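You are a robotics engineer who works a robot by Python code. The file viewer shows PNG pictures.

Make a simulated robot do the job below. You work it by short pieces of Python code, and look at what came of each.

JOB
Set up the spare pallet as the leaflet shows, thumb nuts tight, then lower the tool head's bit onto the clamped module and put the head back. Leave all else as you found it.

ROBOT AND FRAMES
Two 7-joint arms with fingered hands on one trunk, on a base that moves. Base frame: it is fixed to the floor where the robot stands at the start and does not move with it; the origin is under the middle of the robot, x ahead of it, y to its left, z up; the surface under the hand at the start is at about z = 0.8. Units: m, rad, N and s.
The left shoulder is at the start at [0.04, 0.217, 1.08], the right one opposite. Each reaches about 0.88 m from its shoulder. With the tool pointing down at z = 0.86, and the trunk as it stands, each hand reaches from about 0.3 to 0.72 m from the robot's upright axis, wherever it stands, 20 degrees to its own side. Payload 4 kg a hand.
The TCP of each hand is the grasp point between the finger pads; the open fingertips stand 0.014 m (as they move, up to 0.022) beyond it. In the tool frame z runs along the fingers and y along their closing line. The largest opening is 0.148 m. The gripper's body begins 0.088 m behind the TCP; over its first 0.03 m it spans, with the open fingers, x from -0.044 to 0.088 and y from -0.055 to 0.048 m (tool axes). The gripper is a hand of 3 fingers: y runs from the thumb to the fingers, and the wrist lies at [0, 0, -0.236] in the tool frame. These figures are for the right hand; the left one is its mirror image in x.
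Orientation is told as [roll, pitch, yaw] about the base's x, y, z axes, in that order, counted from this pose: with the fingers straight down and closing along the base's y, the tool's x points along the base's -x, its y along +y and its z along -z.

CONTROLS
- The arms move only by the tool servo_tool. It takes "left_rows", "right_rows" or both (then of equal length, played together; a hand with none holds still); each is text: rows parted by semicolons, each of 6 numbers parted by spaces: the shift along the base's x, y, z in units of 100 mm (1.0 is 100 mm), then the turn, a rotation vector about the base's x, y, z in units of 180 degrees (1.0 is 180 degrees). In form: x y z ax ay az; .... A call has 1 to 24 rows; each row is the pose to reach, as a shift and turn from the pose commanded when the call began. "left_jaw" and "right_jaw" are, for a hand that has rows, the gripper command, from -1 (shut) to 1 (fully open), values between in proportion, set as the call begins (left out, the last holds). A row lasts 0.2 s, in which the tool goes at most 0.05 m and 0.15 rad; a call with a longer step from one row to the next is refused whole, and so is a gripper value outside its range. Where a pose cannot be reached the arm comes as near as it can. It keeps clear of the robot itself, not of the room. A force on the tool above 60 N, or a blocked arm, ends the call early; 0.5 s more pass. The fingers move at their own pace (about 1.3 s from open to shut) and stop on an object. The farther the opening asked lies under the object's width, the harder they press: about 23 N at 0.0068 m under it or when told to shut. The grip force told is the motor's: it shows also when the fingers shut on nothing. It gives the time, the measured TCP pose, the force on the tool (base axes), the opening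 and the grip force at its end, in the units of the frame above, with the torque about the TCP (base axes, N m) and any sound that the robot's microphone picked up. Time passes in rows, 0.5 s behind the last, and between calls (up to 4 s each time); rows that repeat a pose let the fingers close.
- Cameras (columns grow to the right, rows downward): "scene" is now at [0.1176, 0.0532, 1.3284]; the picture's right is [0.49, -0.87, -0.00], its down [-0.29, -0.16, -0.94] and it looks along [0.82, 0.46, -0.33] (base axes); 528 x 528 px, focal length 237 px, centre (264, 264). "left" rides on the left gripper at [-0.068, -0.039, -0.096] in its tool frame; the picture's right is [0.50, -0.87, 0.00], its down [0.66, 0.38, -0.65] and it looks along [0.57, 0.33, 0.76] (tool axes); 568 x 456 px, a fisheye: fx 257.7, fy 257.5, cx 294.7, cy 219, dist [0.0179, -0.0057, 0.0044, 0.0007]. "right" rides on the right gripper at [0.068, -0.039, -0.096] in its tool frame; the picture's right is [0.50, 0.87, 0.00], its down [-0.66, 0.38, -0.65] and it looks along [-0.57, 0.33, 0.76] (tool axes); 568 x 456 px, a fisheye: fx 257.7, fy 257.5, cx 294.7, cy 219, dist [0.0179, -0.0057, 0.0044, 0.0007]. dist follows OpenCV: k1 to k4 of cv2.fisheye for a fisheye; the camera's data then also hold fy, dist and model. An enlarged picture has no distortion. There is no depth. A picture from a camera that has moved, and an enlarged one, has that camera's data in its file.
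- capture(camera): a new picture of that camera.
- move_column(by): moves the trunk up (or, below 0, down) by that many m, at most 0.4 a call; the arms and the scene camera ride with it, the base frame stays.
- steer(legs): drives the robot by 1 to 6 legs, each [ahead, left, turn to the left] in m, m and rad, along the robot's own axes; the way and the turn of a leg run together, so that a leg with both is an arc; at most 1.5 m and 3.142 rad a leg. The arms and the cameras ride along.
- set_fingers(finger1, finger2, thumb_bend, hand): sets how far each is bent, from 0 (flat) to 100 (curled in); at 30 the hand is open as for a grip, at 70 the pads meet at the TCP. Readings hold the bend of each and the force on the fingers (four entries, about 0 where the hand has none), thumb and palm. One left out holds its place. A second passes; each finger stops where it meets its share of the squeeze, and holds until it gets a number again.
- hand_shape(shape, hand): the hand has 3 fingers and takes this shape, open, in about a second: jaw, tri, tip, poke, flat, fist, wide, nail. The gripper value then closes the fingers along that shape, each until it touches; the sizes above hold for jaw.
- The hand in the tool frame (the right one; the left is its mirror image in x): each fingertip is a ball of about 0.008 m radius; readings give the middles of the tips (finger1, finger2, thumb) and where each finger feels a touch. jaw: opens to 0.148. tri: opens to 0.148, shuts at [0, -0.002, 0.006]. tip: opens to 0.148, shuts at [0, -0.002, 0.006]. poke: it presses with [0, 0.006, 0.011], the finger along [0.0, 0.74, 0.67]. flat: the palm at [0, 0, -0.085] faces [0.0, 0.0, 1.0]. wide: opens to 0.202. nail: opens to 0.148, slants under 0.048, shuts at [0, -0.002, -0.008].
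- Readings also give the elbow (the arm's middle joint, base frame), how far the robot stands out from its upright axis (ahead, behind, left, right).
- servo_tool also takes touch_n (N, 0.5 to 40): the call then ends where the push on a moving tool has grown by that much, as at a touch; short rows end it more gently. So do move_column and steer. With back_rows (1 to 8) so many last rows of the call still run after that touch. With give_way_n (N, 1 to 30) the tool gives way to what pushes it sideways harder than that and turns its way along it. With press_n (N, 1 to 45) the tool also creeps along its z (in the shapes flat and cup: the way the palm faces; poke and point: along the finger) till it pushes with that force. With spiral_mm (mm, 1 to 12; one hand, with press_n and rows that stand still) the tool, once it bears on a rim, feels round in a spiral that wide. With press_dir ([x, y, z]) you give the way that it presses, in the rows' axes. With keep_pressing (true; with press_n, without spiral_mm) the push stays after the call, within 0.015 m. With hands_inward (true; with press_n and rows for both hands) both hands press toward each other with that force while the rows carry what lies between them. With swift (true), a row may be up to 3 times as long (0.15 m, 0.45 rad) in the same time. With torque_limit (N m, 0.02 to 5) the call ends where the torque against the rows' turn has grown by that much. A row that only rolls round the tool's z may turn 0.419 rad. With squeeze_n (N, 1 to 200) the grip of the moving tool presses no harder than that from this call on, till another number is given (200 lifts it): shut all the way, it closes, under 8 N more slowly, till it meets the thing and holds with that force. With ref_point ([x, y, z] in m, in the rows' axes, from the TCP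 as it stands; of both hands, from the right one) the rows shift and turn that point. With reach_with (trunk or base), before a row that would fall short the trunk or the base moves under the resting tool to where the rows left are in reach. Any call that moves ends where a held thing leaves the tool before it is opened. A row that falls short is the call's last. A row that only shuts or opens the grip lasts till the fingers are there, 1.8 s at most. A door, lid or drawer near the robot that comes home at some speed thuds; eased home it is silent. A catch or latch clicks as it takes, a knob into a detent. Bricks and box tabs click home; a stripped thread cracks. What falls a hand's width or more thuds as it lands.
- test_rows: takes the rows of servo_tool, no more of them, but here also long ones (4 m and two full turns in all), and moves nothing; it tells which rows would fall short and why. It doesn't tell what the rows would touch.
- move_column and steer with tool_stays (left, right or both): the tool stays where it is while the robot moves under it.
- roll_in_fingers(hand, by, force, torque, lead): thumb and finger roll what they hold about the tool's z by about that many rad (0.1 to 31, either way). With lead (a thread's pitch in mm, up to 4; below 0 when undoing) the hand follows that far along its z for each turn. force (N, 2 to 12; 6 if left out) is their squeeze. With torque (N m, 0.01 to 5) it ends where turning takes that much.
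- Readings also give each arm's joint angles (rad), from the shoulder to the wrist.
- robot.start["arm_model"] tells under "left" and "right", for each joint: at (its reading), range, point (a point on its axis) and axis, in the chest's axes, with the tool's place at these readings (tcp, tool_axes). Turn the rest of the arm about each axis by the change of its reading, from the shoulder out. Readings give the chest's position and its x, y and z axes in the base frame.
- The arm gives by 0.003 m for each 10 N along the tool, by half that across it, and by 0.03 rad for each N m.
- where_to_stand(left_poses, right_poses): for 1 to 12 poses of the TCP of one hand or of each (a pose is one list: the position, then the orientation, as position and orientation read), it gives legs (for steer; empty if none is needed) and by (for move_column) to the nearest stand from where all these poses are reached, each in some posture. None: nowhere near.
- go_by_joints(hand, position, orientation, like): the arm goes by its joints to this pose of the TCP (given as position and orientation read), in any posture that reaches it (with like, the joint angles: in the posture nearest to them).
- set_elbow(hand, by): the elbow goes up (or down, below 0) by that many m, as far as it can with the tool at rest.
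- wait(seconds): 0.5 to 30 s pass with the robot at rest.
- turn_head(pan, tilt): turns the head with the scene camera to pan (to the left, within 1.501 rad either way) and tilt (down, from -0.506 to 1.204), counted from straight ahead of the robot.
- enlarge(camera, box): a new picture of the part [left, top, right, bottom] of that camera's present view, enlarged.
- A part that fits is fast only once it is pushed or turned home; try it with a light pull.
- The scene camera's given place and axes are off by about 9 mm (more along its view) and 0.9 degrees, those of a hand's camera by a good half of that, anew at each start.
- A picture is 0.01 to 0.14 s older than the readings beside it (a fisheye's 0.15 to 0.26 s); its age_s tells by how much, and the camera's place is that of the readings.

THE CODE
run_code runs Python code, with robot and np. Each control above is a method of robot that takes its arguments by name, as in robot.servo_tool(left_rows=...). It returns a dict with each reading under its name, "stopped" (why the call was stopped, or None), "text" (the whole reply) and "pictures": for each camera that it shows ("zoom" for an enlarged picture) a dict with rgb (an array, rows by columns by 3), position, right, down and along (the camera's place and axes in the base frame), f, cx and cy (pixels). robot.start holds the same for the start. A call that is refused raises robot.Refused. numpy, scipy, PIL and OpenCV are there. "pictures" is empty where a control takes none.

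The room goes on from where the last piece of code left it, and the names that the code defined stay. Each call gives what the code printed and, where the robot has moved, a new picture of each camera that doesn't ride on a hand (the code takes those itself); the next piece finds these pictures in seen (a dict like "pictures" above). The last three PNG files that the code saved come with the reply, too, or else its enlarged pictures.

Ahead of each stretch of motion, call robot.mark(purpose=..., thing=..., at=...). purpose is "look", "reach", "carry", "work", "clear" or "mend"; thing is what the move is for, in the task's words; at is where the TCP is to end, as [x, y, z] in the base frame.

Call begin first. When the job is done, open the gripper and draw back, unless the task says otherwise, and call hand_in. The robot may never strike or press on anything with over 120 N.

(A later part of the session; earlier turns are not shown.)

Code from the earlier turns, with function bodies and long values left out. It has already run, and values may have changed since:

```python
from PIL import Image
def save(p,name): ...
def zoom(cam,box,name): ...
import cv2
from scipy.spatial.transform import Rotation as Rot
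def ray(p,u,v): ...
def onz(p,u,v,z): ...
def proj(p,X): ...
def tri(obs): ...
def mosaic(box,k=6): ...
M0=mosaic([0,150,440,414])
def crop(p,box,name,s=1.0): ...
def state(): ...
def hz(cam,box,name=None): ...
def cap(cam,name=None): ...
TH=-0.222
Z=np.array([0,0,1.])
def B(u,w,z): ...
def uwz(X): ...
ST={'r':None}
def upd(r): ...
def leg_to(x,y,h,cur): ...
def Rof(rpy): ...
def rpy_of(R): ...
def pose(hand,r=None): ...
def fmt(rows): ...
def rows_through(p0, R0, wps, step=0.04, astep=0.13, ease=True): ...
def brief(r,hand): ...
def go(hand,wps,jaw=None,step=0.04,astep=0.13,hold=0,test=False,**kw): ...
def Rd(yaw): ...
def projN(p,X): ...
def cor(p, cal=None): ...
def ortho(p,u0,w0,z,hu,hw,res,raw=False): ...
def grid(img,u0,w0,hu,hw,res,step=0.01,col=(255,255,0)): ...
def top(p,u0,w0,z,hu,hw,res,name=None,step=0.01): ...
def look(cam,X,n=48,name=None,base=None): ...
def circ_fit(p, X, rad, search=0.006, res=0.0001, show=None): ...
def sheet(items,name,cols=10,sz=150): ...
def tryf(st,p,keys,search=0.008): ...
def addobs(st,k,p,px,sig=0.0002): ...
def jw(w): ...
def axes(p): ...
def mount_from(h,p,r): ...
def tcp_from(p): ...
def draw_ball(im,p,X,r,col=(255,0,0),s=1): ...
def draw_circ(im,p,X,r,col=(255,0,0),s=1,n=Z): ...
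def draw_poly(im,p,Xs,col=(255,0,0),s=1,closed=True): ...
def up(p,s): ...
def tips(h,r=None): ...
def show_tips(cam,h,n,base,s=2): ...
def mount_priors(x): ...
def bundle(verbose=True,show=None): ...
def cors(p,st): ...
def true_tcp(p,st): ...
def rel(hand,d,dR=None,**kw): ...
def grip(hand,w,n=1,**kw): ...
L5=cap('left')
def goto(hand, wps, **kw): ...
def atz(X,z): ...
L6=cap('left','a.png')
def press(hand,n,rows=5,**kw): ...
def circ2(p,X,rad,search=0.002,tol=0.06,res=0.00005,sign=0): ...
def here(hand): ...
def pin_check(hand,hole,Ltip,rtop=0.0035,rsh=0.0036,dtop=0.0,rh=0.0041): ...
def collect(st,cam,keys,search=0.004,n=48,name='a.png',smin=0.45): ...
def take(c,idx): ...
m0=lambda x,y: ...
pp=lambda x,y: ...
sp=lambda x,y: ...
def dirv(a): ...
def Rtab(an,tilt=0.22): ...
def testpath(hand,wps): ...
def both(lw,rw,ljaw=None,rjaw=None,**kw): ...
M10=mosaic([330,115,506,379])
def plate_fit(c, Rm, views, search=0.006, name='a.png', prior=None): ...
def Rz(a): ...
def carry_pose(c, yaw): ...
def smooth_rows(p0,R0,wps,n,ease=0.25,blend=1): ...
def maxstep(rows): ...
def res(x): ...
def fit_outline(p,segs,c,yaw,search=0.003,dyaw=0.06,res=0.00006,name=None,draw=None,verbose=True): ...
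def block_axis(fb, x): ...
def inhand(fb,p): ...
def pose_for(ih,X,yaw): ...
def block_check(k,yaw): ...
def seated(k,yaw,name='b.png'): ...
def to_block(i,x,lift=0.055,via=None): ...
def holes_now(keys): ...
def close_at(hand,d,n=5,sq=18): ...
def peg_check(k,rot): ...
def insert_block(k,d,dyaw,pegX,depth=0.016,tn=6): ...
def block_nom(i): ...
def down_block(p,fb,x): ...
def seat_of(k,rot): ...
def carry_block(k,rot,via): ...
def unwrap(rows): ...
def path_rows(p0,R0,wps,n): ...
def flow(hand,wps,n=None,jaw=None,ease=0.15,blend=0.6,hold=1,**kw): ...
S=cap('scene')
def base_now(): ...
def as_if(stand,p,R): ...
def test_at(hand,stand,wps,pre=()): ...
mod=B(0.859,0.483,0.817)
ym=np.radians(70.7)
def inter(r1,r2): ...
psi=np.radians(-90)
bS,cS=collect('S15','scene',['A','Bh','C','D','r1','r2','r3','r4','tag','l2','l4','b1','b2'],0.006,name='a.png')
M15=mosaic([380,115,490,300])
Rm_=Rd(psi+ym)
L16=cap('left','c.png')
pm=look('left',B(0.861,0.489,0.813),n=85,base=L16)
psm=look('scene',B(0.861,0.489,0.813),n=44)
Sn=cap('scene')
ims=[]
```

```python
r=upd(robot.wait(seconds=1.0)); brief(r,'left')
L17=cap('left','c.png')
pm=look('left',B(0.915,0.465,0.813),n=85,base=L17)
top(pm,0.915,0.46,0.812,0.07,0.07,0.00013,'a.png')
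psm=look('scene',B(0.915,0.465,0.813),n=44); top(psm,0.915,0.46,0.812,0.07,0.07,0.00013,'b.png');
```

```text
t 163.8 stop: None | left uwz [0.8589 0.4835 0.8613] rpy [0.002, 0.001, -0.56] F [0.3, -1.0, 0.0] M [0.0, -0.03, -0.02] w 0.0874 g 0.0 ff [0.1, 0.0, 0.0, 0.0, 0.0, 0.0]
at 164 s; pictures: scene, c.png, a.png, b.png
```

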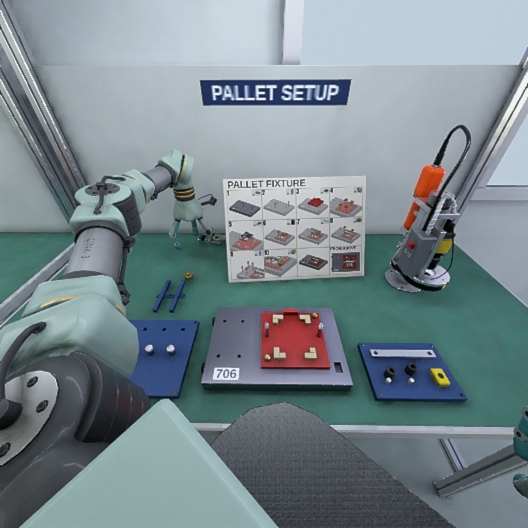

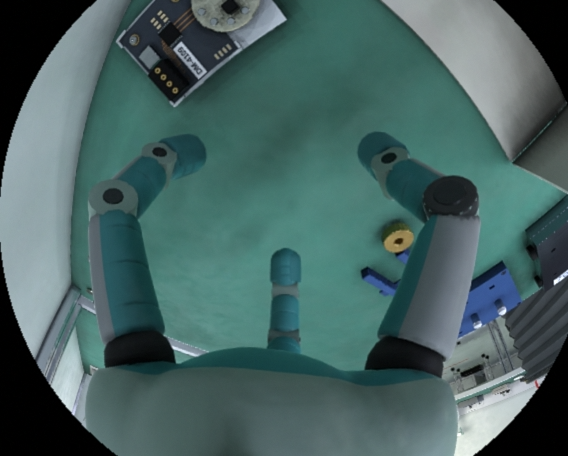

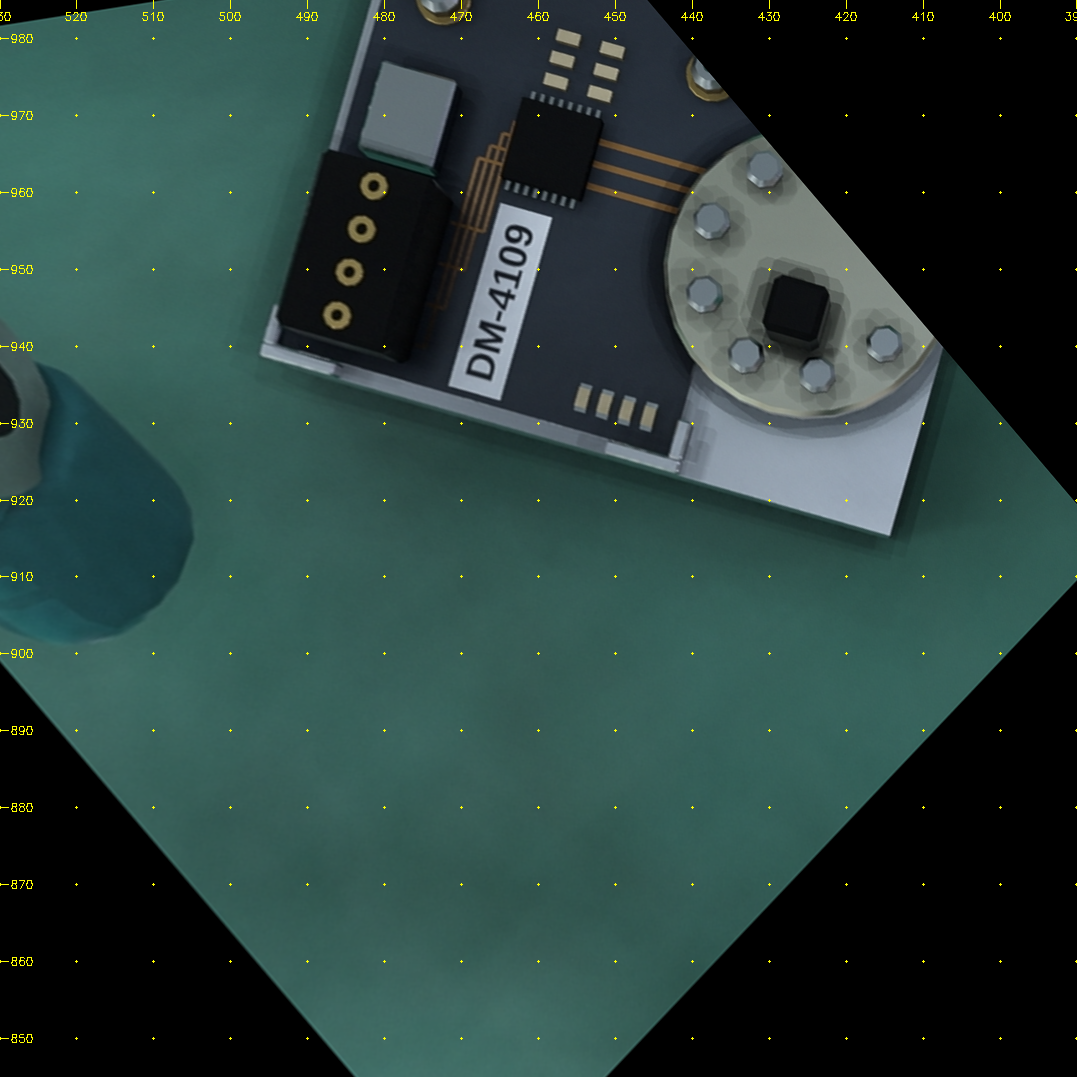

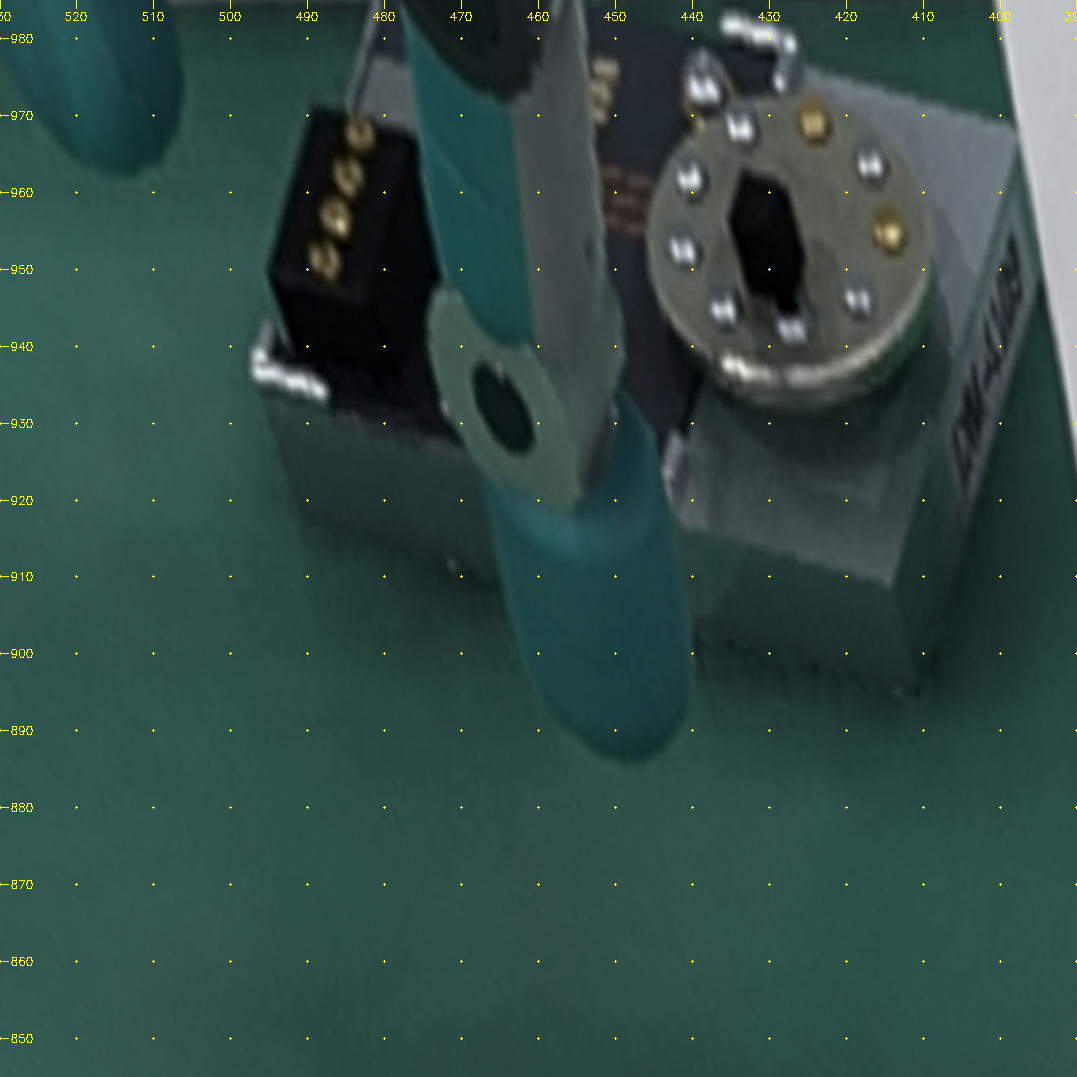

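```python
S17=cap('scene')
pw=hz('left',[60,0,300,240]); 
top(pw,0.95,0.46,0.801,0.11,0.12,0.0002,'a.png')
pw2=hz('left',[340,0,568,228],'b.png')
M17=mosaic([160,160,248,290]); crop(M17,[0,0,528,800],'c.png',1.6)
```

```text
at 164 s; pictures: a.png, b.png, c.png
```

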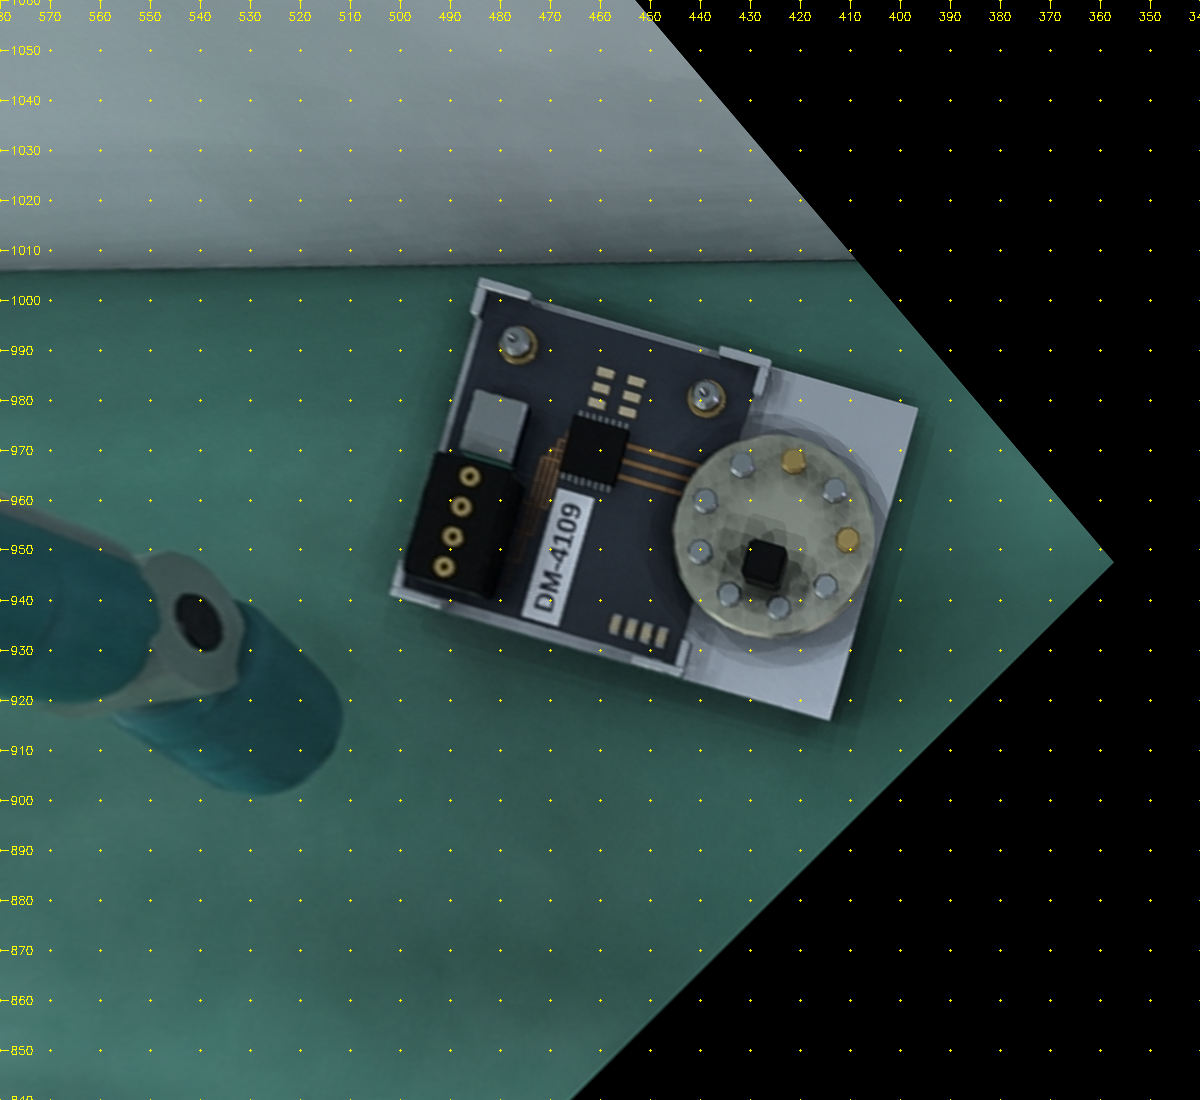

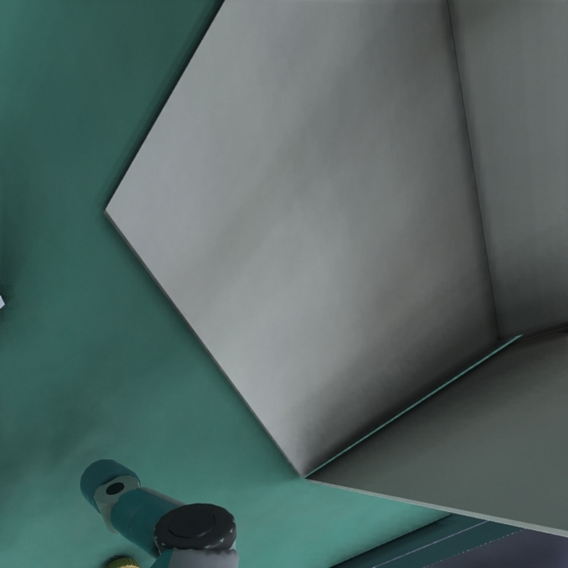

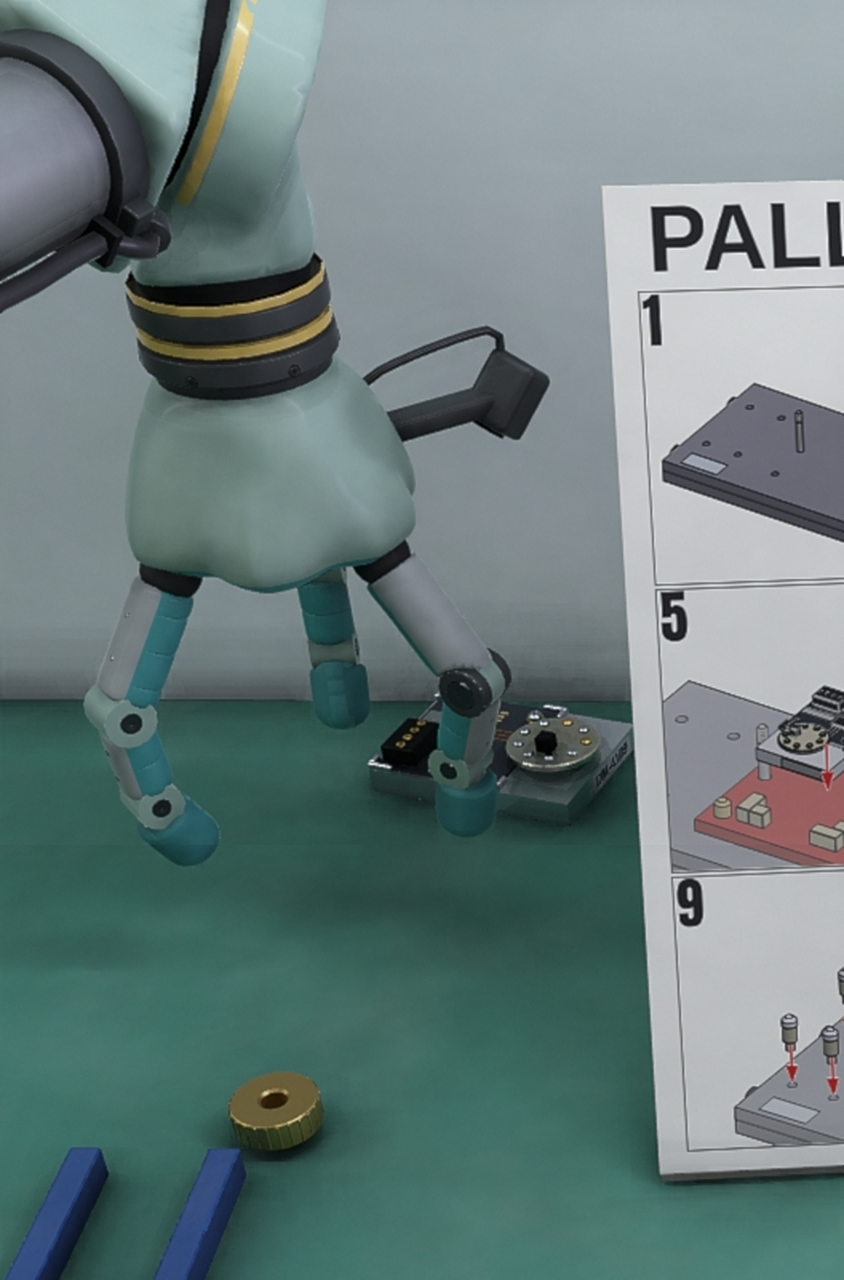

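```python
print('leaflet foot corners',uwz(onz(cor(pw2),106,210,0.803))*1e3,uwz(onz(cor(pw2),305,477,0.803))*1e3)
ims=[]
b0=np.array([0.0954,0.1086,0]); Rb0=Rot.from_rotvec(Z*-0.221).as_matrix()
shape=[(0.222,0.099),(0.17,0.14),(0.1,0.165),(0.0,0.17),(-0.1,0.15)]
for p_ in (L6,L5):
    im=up(p_,2)
    for z in (0.76,0.8,0.85):
        pts=[b0+Rb0@np.array([x,y,z]) for x,y in shape[::-1]+[(x,-y) for x,y in shape]]
        pts=np.concatenate([np.linspace(a,b,8) for a,b in zip(pts[:-1],pts[1:])]); draw_poly(im,p_,pts,(255,0,0),s=2,closed=False)
    ims.append((255*(im/255.)**0.6).astype(np.uint8)[150:850,560:])
Image.fromarray(np.hstack(ims)).save('a.png'); cap('right','b.png');
```

```text
leaflet foot corners [902.779  368.9338 803.    ] [715.5319 350.0499 803.    ]
at 164 s; pictures: a.png, b.png
```

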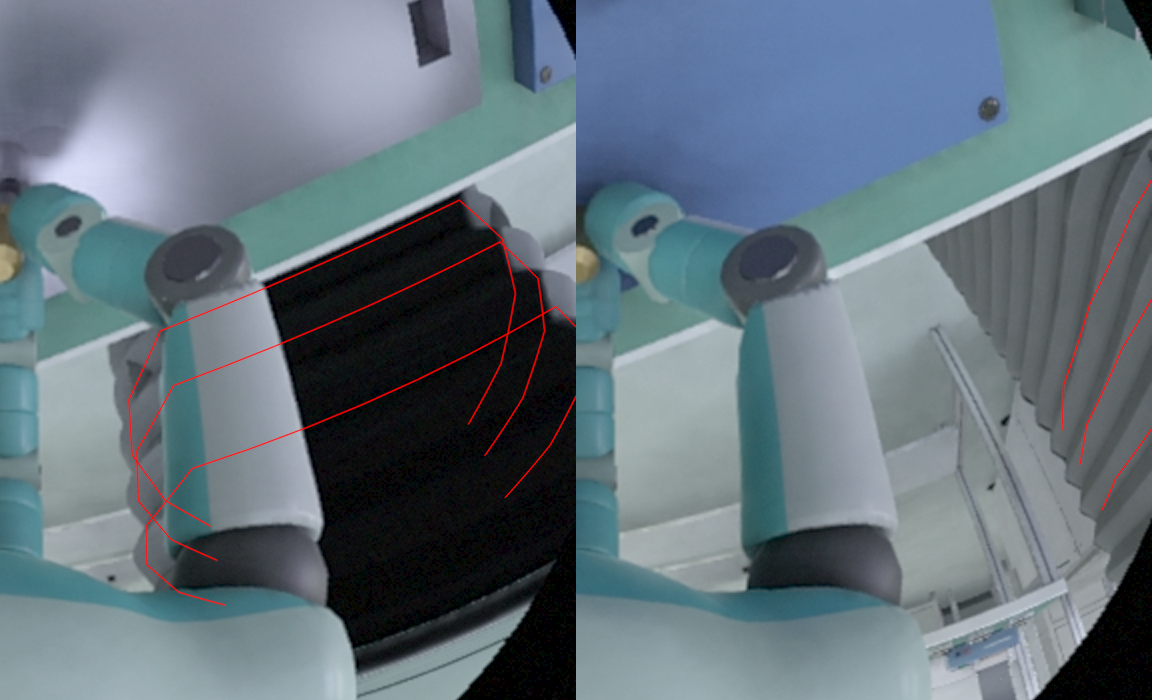

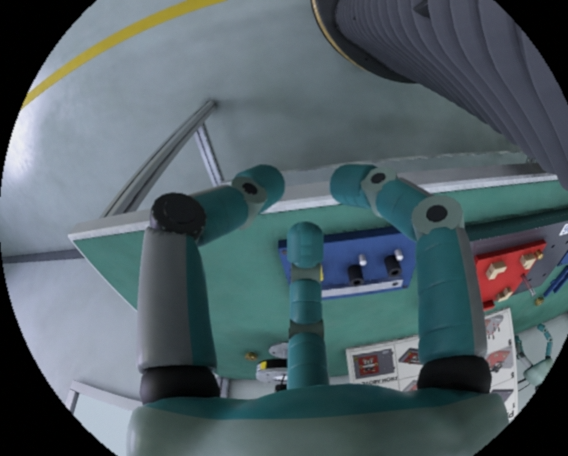

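```python
import inspect, time
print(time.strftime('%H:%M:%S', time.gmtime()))
p=cap('scene','now_scene')
pl=cap('left','now_left')
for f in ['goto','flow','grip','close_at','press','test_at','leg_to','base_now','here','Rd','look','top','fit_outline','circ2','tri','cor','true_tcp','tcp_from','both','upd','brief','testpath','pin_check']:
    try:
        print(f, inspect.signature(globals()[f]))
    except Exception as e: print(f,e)
print(ST['r']['text'] if 'text' in ST['r'] else ST['r'].keys())
```

```text
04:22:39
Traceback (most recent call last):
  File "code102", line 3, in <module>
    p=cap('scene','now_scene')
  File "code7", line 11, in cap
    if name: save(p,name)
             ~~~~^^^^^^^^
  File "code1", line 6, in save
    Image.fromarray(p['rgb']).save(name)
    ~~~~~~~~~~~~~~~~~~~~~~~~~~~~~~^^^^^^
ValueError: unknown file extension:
at 164 s; pictures: none, as the robot has not moved
```

```python
p=cap('scene','now_scene.png')
pl=cap('left','now_left.png')
print(ST['r']['text'] if 'text' in ST['r'] else ST['r'].keys())
```

```text
clock: 163.8
left_position: [0.9443, 0.2825, 0.8613]
left_orientation: [0.002, 0.001, -0.56]
left_force: [0.3, -1.0, 0.0]
left_mean force: [-0.21, -0.1, -0.16]
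left_moment: [0.0, -0.03, -0.02]
left_gripper_width: 0.0874
left_grip_force: 0.0
left_shape: jaw
left_bend: [46.0, 46.0, 47.0]
left_finger forces: [0.1, 0.0, 0.0, 0.0, 0.0, 0.0]
left_fingertips: [[-0.0452, 0.026, 0.0069], [0.0453, 0.0258, 0.0059], [-0.0001, -0.0518, 0.0059]]
left_joint angles: [1.765, 1.129, -1.833, 0.74, -2.066, 1.908, -2.251]
left_elbow: [0.6838, 0.3935, 1.0991]
right_position: [0.2275, -0.1554, 0.9112]
right_orientation: [0.0, 0.002, -0.897]
right_force: [-0.1, -0.1, -0.6]
right_mean force: [-0.09, -0.1, -0.05]
right_moment: [-0.01, 0.0, 0.02]
right_gripper_width: 0.0275
right_grip_force: 0.0
right_shape: jaw
right_bend: [63.0, 63.0, 62.0]
right_finger forces: [0.0, 0.0, 0.1, 0.1, 0.0, 0.1]
right_fingertips: [[0.0188, 0.0112, 0.0061], [-0.019, 0.0111, 0.0055], [-0.0003, -0.0218, 0.0068]]
right_joint angles: [1.669, 0.728, -1.379, 2.285, -2.079, 2.122, 2.423]
right_elbow: [-0.0042, -0.3033, 1.1035]
trunk travel left (down, up): [-0.239, 0.267]
robot x, y, heading: [0.1253, 0.2274, -0.891]
stands out: [0.575, 0.276, 0.738, 0.505]
chest position: [0.131, 0.225, 1.0688]
chest axes: [[0.6269, -0.7791, -0.004], [0.7791, 0.6269, -0.0015], [0.0037, -0.0022, 1.0]]
head pan, tilt: [0.702, 0.651]
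at 164 s; pictures: now_scene.png, now_left.png
```

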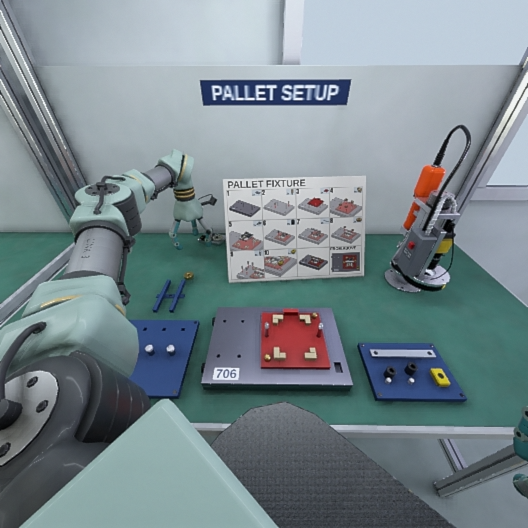

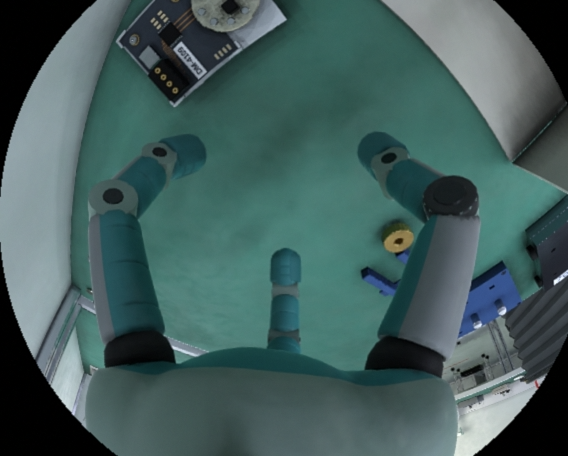

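```python
import inspect
ok=0
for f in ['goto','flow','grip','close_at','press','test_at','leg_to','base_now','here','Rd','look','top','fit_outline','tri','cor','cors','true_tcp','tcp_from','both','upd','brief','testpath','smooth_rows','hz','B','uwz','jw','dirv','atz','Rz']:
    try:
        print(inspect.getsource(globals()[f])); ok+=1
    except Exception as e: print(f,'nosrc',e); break
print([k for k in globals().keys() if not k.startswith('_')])
```

```text
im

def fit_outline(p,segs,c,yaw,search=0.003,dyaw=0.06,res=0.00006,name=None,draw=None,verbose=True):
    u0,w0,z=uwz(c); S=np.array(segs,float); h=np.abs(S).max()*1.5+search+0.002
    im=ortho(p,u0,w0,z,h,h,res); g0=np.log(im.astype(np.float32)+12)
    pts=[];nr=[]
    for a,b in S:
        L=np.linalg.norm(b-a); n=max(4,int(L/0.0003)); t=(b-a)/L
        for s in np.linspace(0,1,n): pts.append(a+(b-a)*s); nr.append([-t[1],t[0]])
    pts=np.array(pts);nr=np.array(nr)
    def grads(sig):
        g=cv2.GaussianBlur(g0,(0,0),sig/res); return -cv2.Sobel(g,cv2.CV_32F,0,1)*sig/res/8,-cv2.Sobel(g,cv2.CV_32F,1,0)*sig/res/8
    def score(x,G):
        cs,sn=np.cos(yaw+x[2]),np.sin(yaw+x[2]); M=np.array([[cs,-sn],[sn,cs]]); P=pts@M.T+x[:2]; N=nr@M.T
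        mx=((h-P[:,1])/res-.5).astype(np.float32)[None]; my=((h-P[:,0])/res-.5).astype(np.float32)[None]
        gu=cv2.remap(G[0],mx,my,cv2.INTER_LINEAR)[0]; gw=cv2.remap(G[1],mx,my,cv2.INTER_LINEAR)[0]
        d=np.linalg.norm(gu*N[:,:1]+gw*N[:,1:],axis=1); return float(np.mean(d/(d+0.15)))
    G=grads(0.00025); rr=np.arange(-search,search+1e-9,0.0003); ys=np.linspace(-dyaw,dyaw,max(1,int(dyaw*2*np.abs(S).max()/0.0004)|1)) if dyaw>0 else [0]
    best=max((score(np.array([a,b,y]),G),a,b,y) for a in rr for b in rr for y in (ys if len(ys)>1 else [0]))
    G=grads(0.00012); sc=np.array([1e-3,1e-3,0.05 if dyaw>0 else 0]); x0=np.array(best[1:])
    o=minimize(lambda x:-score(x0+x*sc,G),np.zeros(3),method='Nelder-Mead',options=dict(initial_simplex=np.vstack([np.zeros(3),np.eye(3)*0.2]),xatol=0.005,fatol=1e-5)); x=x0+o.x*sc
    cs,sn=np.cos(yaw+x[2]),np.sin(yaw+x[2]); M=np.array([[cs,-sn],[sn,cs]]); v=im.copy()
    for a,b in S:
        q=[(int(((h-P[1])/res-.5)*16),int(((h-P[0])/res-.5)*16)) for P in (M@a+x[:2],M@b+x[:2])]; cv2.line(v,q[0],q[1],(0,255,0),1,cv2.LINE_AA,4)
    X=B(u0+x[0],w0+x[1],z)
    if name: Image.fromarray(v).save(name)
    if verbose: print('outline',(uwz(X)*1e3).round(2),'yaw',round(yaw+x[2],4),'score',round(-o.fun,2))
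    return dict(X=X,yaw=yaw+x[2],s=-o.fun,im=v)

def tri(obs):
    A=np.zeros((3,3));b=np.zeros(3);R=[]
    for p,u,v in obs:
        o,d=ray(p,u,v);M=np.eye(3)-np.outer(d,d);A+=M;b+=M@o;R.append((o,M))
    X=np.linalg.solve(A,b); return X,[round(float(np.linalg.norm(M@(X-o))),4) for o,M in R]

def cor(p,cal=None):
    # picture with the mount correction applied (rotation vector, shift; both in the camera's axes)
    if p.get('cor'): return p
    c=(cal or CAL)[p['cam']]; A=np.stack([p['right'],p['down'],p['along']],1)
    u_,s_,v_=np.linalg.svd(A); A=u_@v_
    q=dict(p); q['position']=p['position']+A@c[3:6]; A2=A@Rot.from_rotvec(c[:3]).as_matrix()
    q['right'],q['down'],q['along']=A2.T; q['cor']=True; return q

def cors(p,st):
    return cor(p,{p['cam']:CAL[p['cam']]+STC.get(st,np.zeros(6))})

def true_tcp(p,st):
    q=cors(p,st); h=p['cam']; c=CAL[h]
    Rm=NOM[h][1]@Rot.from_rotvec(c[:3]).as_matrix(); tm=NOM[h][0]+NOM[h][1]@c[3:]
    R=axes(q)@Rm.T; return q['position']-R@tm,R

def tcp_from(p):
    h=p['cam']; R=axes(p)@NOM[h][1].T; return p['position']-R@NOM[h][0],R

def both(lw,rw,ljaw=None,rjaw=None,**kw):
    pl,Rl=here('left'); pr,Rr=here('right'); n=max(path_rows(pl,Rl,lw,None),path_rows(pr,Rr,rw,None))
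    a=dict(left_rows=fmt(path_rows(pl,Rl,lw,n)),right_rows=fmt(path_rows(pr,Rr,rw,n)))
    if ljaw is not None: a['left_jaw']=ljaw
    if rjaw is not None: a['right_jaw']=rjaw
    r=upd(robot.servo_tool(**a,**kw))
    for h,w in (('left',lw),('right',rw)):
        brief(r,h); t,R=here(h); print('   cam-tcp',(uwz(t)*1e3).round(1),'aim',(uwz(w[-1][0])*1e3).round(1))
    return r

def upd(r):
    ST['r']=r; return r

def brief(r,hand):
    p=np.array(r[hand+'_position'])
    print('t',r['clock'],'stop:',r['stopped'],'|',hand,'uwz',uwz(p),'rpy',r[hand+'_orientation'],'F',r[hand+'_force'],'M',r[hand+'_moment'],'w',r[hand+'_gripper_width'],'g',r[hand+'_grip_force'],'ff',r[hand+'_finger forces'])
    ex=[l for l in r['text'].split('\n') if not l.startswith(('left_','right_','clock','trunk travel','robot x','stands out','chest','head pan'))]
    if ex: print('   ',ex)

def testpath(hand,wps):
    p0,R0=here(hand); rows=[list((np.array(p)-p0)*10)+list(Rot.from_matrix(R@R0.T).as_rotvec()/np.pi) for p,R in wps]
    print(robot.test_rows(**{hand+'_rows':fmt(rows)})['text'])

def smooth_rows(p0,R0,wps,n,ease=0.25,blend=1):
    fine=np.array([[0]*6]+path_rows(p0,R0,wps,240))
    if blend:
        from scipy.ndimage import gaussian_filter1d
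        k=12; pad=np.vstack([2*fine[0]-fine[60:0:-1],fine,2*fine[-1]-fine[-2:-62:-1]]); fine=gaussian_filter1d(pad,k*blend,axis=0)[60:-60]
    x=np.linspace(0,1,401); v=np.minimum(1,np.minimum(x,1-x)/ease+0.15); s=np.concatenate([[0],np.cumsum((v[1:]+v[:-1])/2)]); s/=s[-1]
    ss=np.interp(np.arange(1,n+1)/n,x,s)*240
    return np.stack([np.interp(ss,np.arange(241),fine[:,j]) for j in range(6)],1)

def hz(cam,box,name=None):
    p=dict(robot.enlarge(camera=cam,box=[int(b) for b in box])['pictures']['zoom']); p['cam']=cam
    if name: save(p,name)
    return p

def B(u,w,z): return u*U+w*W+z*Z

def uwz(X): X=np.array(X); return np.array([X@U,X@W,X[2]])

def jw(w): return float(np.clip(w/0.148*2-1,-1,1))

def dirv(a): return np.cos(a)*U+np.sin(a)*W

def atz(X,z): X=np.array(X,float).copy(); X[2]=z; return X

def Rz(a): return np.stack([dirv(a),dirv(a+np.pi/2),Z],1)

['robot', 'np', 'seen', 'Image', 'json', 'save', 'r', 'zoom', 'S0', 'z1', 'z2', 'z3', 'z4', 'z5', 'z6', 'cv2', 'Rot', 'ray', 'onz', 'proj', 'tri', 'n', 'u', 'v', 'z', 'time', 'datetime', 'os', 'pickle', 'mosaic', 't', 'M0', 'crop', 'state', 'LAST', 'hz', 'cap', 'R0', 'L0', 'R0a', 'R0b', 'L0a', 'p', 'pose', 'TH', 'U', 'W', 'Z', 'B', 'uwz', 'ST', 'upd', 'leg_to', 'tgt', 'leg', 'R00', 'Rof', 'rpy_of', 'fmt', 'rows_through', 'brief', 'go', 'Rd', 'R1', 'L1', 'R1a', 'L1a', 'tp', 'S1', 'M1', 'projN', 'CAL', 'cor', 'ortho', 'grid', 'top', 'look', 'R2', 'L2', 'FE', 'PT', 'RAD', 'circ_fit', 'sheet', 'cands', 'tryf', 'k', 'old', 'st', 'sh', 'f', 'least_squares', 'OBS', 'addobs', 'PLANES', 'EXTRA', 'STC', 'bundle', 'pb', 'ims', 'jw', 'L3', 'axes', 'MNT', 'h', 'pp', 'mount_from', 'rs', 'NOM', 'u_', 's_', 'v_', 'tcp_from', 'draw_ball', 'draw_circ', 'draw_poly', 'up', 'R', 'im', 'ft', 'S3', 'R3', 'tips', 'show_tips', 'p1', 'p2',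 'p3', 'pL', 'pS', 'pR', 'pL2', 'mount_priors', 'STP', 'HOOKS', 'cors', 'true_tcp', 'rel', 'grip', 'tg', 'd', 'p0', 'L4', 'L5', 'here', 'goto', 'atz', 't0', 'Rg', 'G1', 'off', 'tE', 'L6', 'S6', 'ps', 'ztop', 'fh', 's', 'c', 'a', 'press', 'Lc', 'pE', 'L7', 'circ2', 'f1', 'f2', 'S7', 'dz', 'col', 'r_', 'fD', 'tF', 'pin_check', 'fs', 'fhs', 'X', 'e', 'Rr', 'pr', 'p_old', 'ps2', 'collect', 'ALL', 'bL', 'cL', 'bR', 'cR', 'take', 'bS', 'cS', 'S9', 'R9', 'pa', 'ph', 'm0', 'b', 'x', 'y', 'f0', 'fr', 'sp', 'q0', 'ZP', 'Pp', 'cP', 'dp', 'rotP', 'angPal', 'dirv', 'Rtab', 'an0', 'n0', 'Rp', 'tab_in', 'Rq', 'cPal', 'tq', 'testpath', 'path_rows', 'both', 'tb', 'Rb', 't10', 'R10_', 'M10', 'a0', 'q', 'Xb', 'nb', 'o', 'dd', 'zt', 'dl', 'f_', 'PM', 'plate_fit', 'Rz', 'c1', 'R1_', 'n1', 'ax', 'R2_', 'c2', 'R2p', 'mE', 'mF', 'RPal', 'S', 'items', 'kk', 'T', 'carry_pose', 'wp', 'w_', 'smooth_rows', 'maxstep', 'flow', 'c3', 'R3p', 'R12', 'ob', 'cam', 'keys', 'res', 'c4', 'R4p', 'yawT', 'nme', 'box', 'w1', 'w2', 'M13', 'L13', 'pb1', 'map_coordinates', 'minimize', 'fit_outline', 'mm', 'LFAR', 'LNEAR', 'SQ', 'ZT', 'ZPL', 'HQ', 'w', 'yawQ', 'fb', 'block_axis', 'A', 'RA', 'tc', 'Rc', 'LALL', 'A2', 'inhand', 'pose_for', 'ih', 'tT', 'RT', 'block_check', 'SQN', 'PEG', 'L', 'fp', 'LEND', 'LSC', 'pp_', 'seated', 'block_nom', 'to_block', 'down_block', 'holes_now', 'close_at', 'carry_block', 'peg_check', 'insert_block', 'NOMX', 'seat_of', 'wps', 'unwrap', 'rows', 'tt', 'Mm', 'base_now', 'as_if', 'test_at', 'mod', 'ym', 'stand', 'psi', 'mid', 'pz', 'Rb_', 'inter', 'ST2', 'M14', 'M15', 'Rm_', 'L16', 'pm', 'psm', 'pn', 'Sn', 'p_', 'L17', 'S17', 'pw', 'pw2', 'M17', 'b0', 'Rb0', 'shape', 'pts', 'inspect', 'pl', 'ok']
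at 164 s; pictures: none, as the robot has not moved
```

```python
pl=cap('left')
za=look('left',B(0.957,0.447,0.812),n=110,name='modL.png')
im=top(cor(za),0.957,0.447,0.812,0.07,0.07,0.00018,name='modLtop.png')
zs=look('scene',B(0.957,0.447,0.812),n=44,name='modS.png')
```

```text
at 164 s; pictures: modL.png, modLtop.png, modS.png
```

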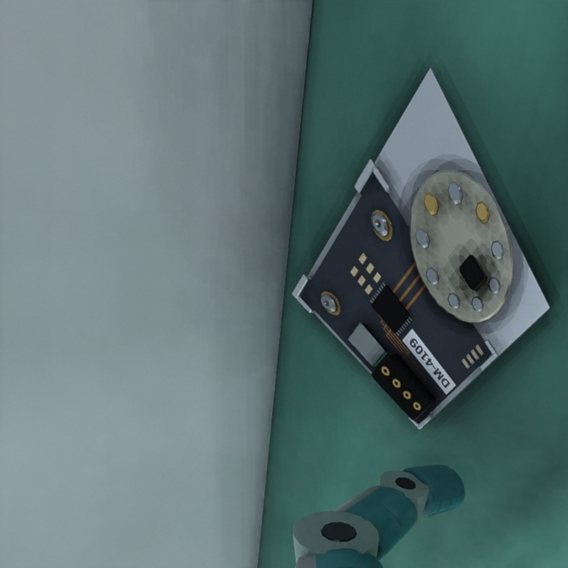

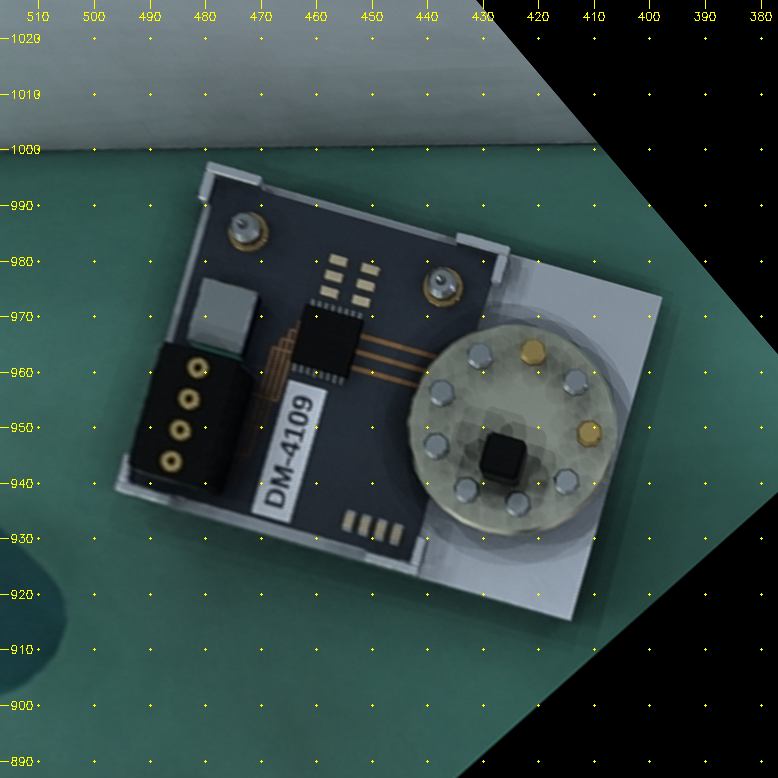

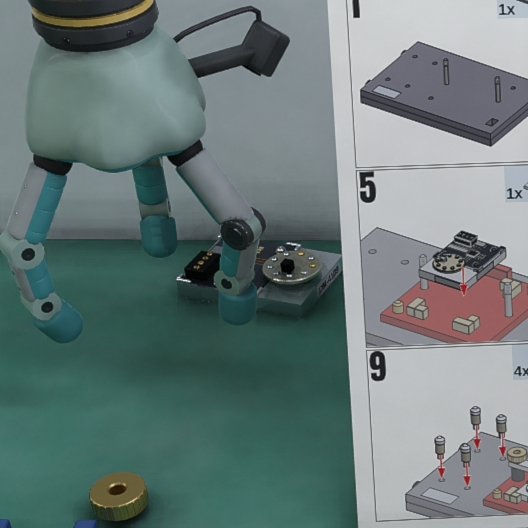

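```python
print(type(M0),M0.keys() if hasattr(M0,'keys') else len(M0))
for nm in ['M0','M1','M10','M13','M14','M15','M17','S1','S3','S9','S17']:
    q=globals()[nm]
    try: print(nm,q['rgb'].shape,(uwz(q['position'])*1e3).round(),np.round(uwz(q['along']),2))
    except Exception as e: print(nm,type(q),e)
Snow=cap('scene')
def tile(ps,name,s=1):
    ims=[cv2.resize(p['rgb'],(528,528)) for p in ps]; Image.fromarray(np.hstack(ims)).save(name)
tile([M0,M10,Snow],'t.png')
print(robot.start['arm_model']['left'])
```

```text
<class 'dict'> dict_keys(['position', 'right', 'down', 'along', 'f', 'cx', 'cy', 'age_s', 'rgb', 'cam'])
M0 (1584, 2640, 3) [ 121.    5. 1296.] [ 0.79 -0.02 -0.61]
M1 (1584, 3168, 3) [ 193.  128. 1296.] [ 0.79  0.   -0.61]
M10 (1584, 1056, 3) [ 194.  128. 1293.] [ 0.79  0.   -0.61]
M13 (528, 1056, 3) [ 194.  128. 1293.] [ 0.79  0.   -0.61]
M14 (528, 1056, 3) [ 193.  129. 1285.] [ 0.79  0.   -0.61]
M15 (1584, 1056, 3) [ 191.  238. 1285.] [ 0.79  0.02 -0.61]
M17 (1056, 528, 3) [ 192.  238. 1285.] [ 0.79  0.02 -0.61]
S1 (528, 528, 3) [ 193.  128. 1296.] [ 0.79  0.   -0.61]
S3 (528, 528, 3) [ 193.  129. 1296.] [ 0.79  0.   -0.61]
S9 (528, 528, 3) [ 194.  127. 1293.] [ 0.79  0.   -0.61]
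S17 (528, 528, 3) [ 192.  238. 1285.] [ 0.79  0.02 -0.61]
{'at': [1.89613, 1.14127, -1.4207, 2.00695, -2.20086, 2.45812, -1.59209], 'range': [[-1.15192, 2.96706], [-0.40143, 2.56563], [-2.56563, 2.56563], [0.03491, 2.51327], [-2.86234, 2.86234], [-2.86234, 2.86234], [-3.00197, 3.00197]], 'point': [[0.0355, 0.1447, 0.0012], [0.0355, 0.2149, 0.0013], [0.0787, 0.3145, 0.0162], [0.2035, 0.5345, 0.064], [0.2743, 0.4866, 0.1029], [0.3802, 0.3435, 0.1659], [0.3806, 0.3436, 0.1109]], 'axis': [[0.0, -1.0, -0.0015], [-0.3235, -0.0015, 0.9462], [-0.394, -0.909, -0.1361], [0.4486, -0.0609, -0.8917], [-0.5606, 0.7578, -0.3338], [-0.0223, 0.8646, 0.5019], [-0.0075, -0.0022, 1.0]], 'slides': [False, False, False, False, False, False, False], 'tcp': [0.3819, 0.344, -0.0697], 'tool_axes': [[-1.0, -0.0001, -0.0075], [-0.0001, 1.0, 0.0022], [0.0075, 0.0022, -1.0]]}
at 164 s; pictures: t.png
```

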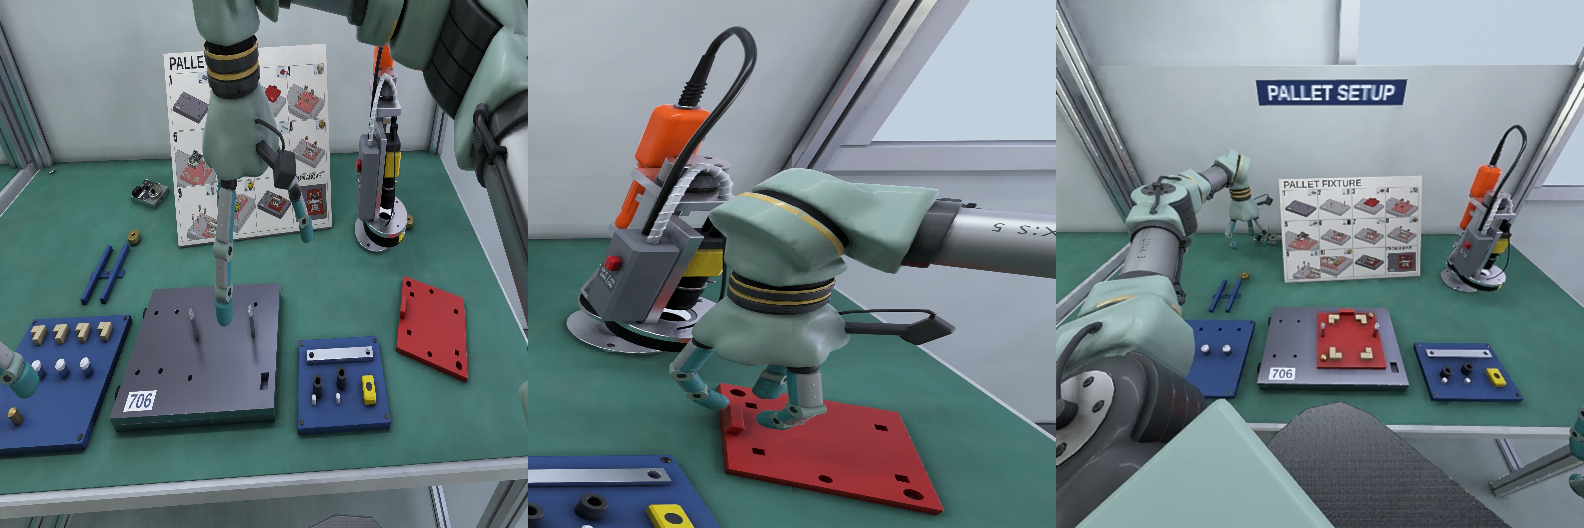

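```python
for a,b in [((818,162),(222.5,179)),((895,738),(229,282)),((1630,132),(365.5,176))]:
    X,e=tri([(cor(M0),*a),(cor(Snow),*b)]); print((uwz(X)*1e3).round(),e)
D=np.radians
pre=[(B(0.86,0.483,0.87),Rd(D(40))),(B(0.86,0.483,0.87),Rd(D(100)))]
wps=[(B(0.927,0.455,0.85),Rd(D(134))),(B(0.927,0.455,0.817),Rd(D(134))),(B(0.83,0.50,0.825),Rd(D(120))),(B(0.85,0.50,0.817),Rd(D(90))),(B(0.80,0.52,0.91),Rd(D(80))),(B(0.62,0.42,0.92),Rd(D(50))),(B(0.492,0.177,0.92),Rd(D(30))),(B(0.492,0.177,0.85),Rd(D(30)))]
for stand in [(0.10,0.27,-1.05),(0.10,0.33,-1.0),(0.095,0.35,-0.95),(0.09,0.36,-0.9),(0.085,0.38,-0.85)]:
    test_at('left',stand,wps,pre)
```

```text
[ 865.  367. 1061.] [0.0008, 0.0008]
[713. 352. 802.] [0.0004, 0.0004]
[ 904.  -53. 1060.] [0.0, 0.0]
(0.1, 0.27, -1.05) left hand would fall short: row 9, 10 (row 9: joint 4 at its end (1 is at the shoulder); short by 0.149 m and 0.192 rad; the last pose is in reach with the trunk moved by -0.1 m; with reach_with the robot looks for a place from which the rows are in reach)
(0.1, 0.33, -1.0) every row is in reach
(0.095, 0.35, -0.95) every row is in reach
(0.09, 0.36, -0.9) every row is in reach
(0.085, 0.38, -0.85) left hand would fall short: row 3, 4 (row 3: the arm is stretched; short by 0.004 m and 0.07 rad; another posture of the arm reaches the last pose; with reach_with the robot looks for a place from which the rows are in reach)
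at 164 s; pictures: scene
```

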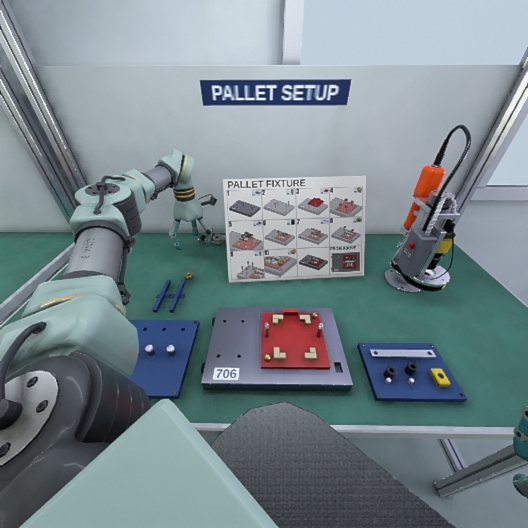

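```python
c=B(0.095,0.35,0); leg=leg_to(c[0],c[1],TH-0.97,ST['r']['robot x, y, heading']); print(leg)
robot.mark(purpose='reach',thing='module',at=[float(x) for x in B(0.927,0.455,0.817)])
r=upd(robot.steer(legs=[leg],tool_stays='left')); brief(r,'left'); brief(r,'right')
b,h=base_now(); print(uwz(b),h-TH, r['left_joint angles'], uwz(r['left_elbow']))
pl=cap('left','now_left.png')
```

```text
[-0.058139178833135165, 0.08568040063812199, -0.30099999999999993]
t 166.8 stop: None | left uwz [0.8605 0.4774 0.8635] rpy [0.002, 0.0, -0.565] F [-0.3, 0.9, 0.0] M [-0.01, 0.01, 0.04] w 0.0874 g 0.1 ff [0.0, 0.0, 0.0, 0.1, 0.0, 0.0]
t 166.8 stop: None | right uwz [ 0.1657 -0.0402  0.9113] rpy [0.003, 0.003, -1.205] F [0.0, -0.7, -0.4] M [0.01, 0.0, -0.03] w 0.0275 g 0.0 ff [0.0, 0.1, 0.1, 0.1, 0.0, 0.0]
[0.0997 0.3495 0.    ] -0.978 [1.909, 1.583, -1.791, 1.25, -2.314, 2.068, -1.972] [0.6188 0.6211 1.0718]
at 167 s; pictures: scene, now_left.png
```

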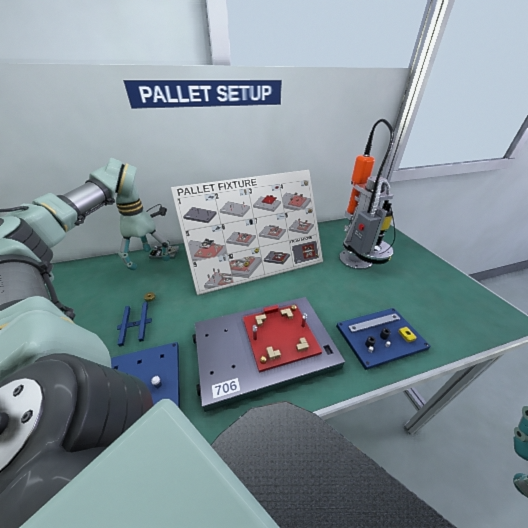

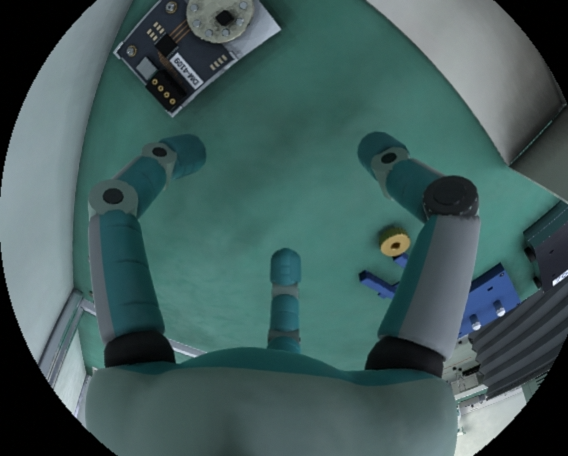

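```python
za=look('left',B(0.957,0.447,0.812),n=110)
MSEG=[((-0.0425,-0.030),(-0.0425,0.030)),((-0.0425,-0.030),(-0.014,-0.030)),((-0.0425,0.030),(-0.014,0.030))]
im=top(cor(za),0.957,0.447,0.812,0.07,0.07,0.00018,name='modLtop.png')
wps=[(B(0.872,0.474,0.864),Rd(D(45))),(B(0.895,0.466,0.860),Rd(D(95))),(B(0.926,0.454,0.850),Rd(D(134)))]
testpath('left',wps+[(B(0.931,0.452,0.817),Rd(D(134)))])
```

```text
every row is in reach
left fingertips at the last pose, as now bent (base frame): [[0.963, 0.262, 0.811], [1.01, 0.185, 0.811], [1.053, 0.264, 0.811]]
at 167 s; pictures: scene, modLtop.png
```

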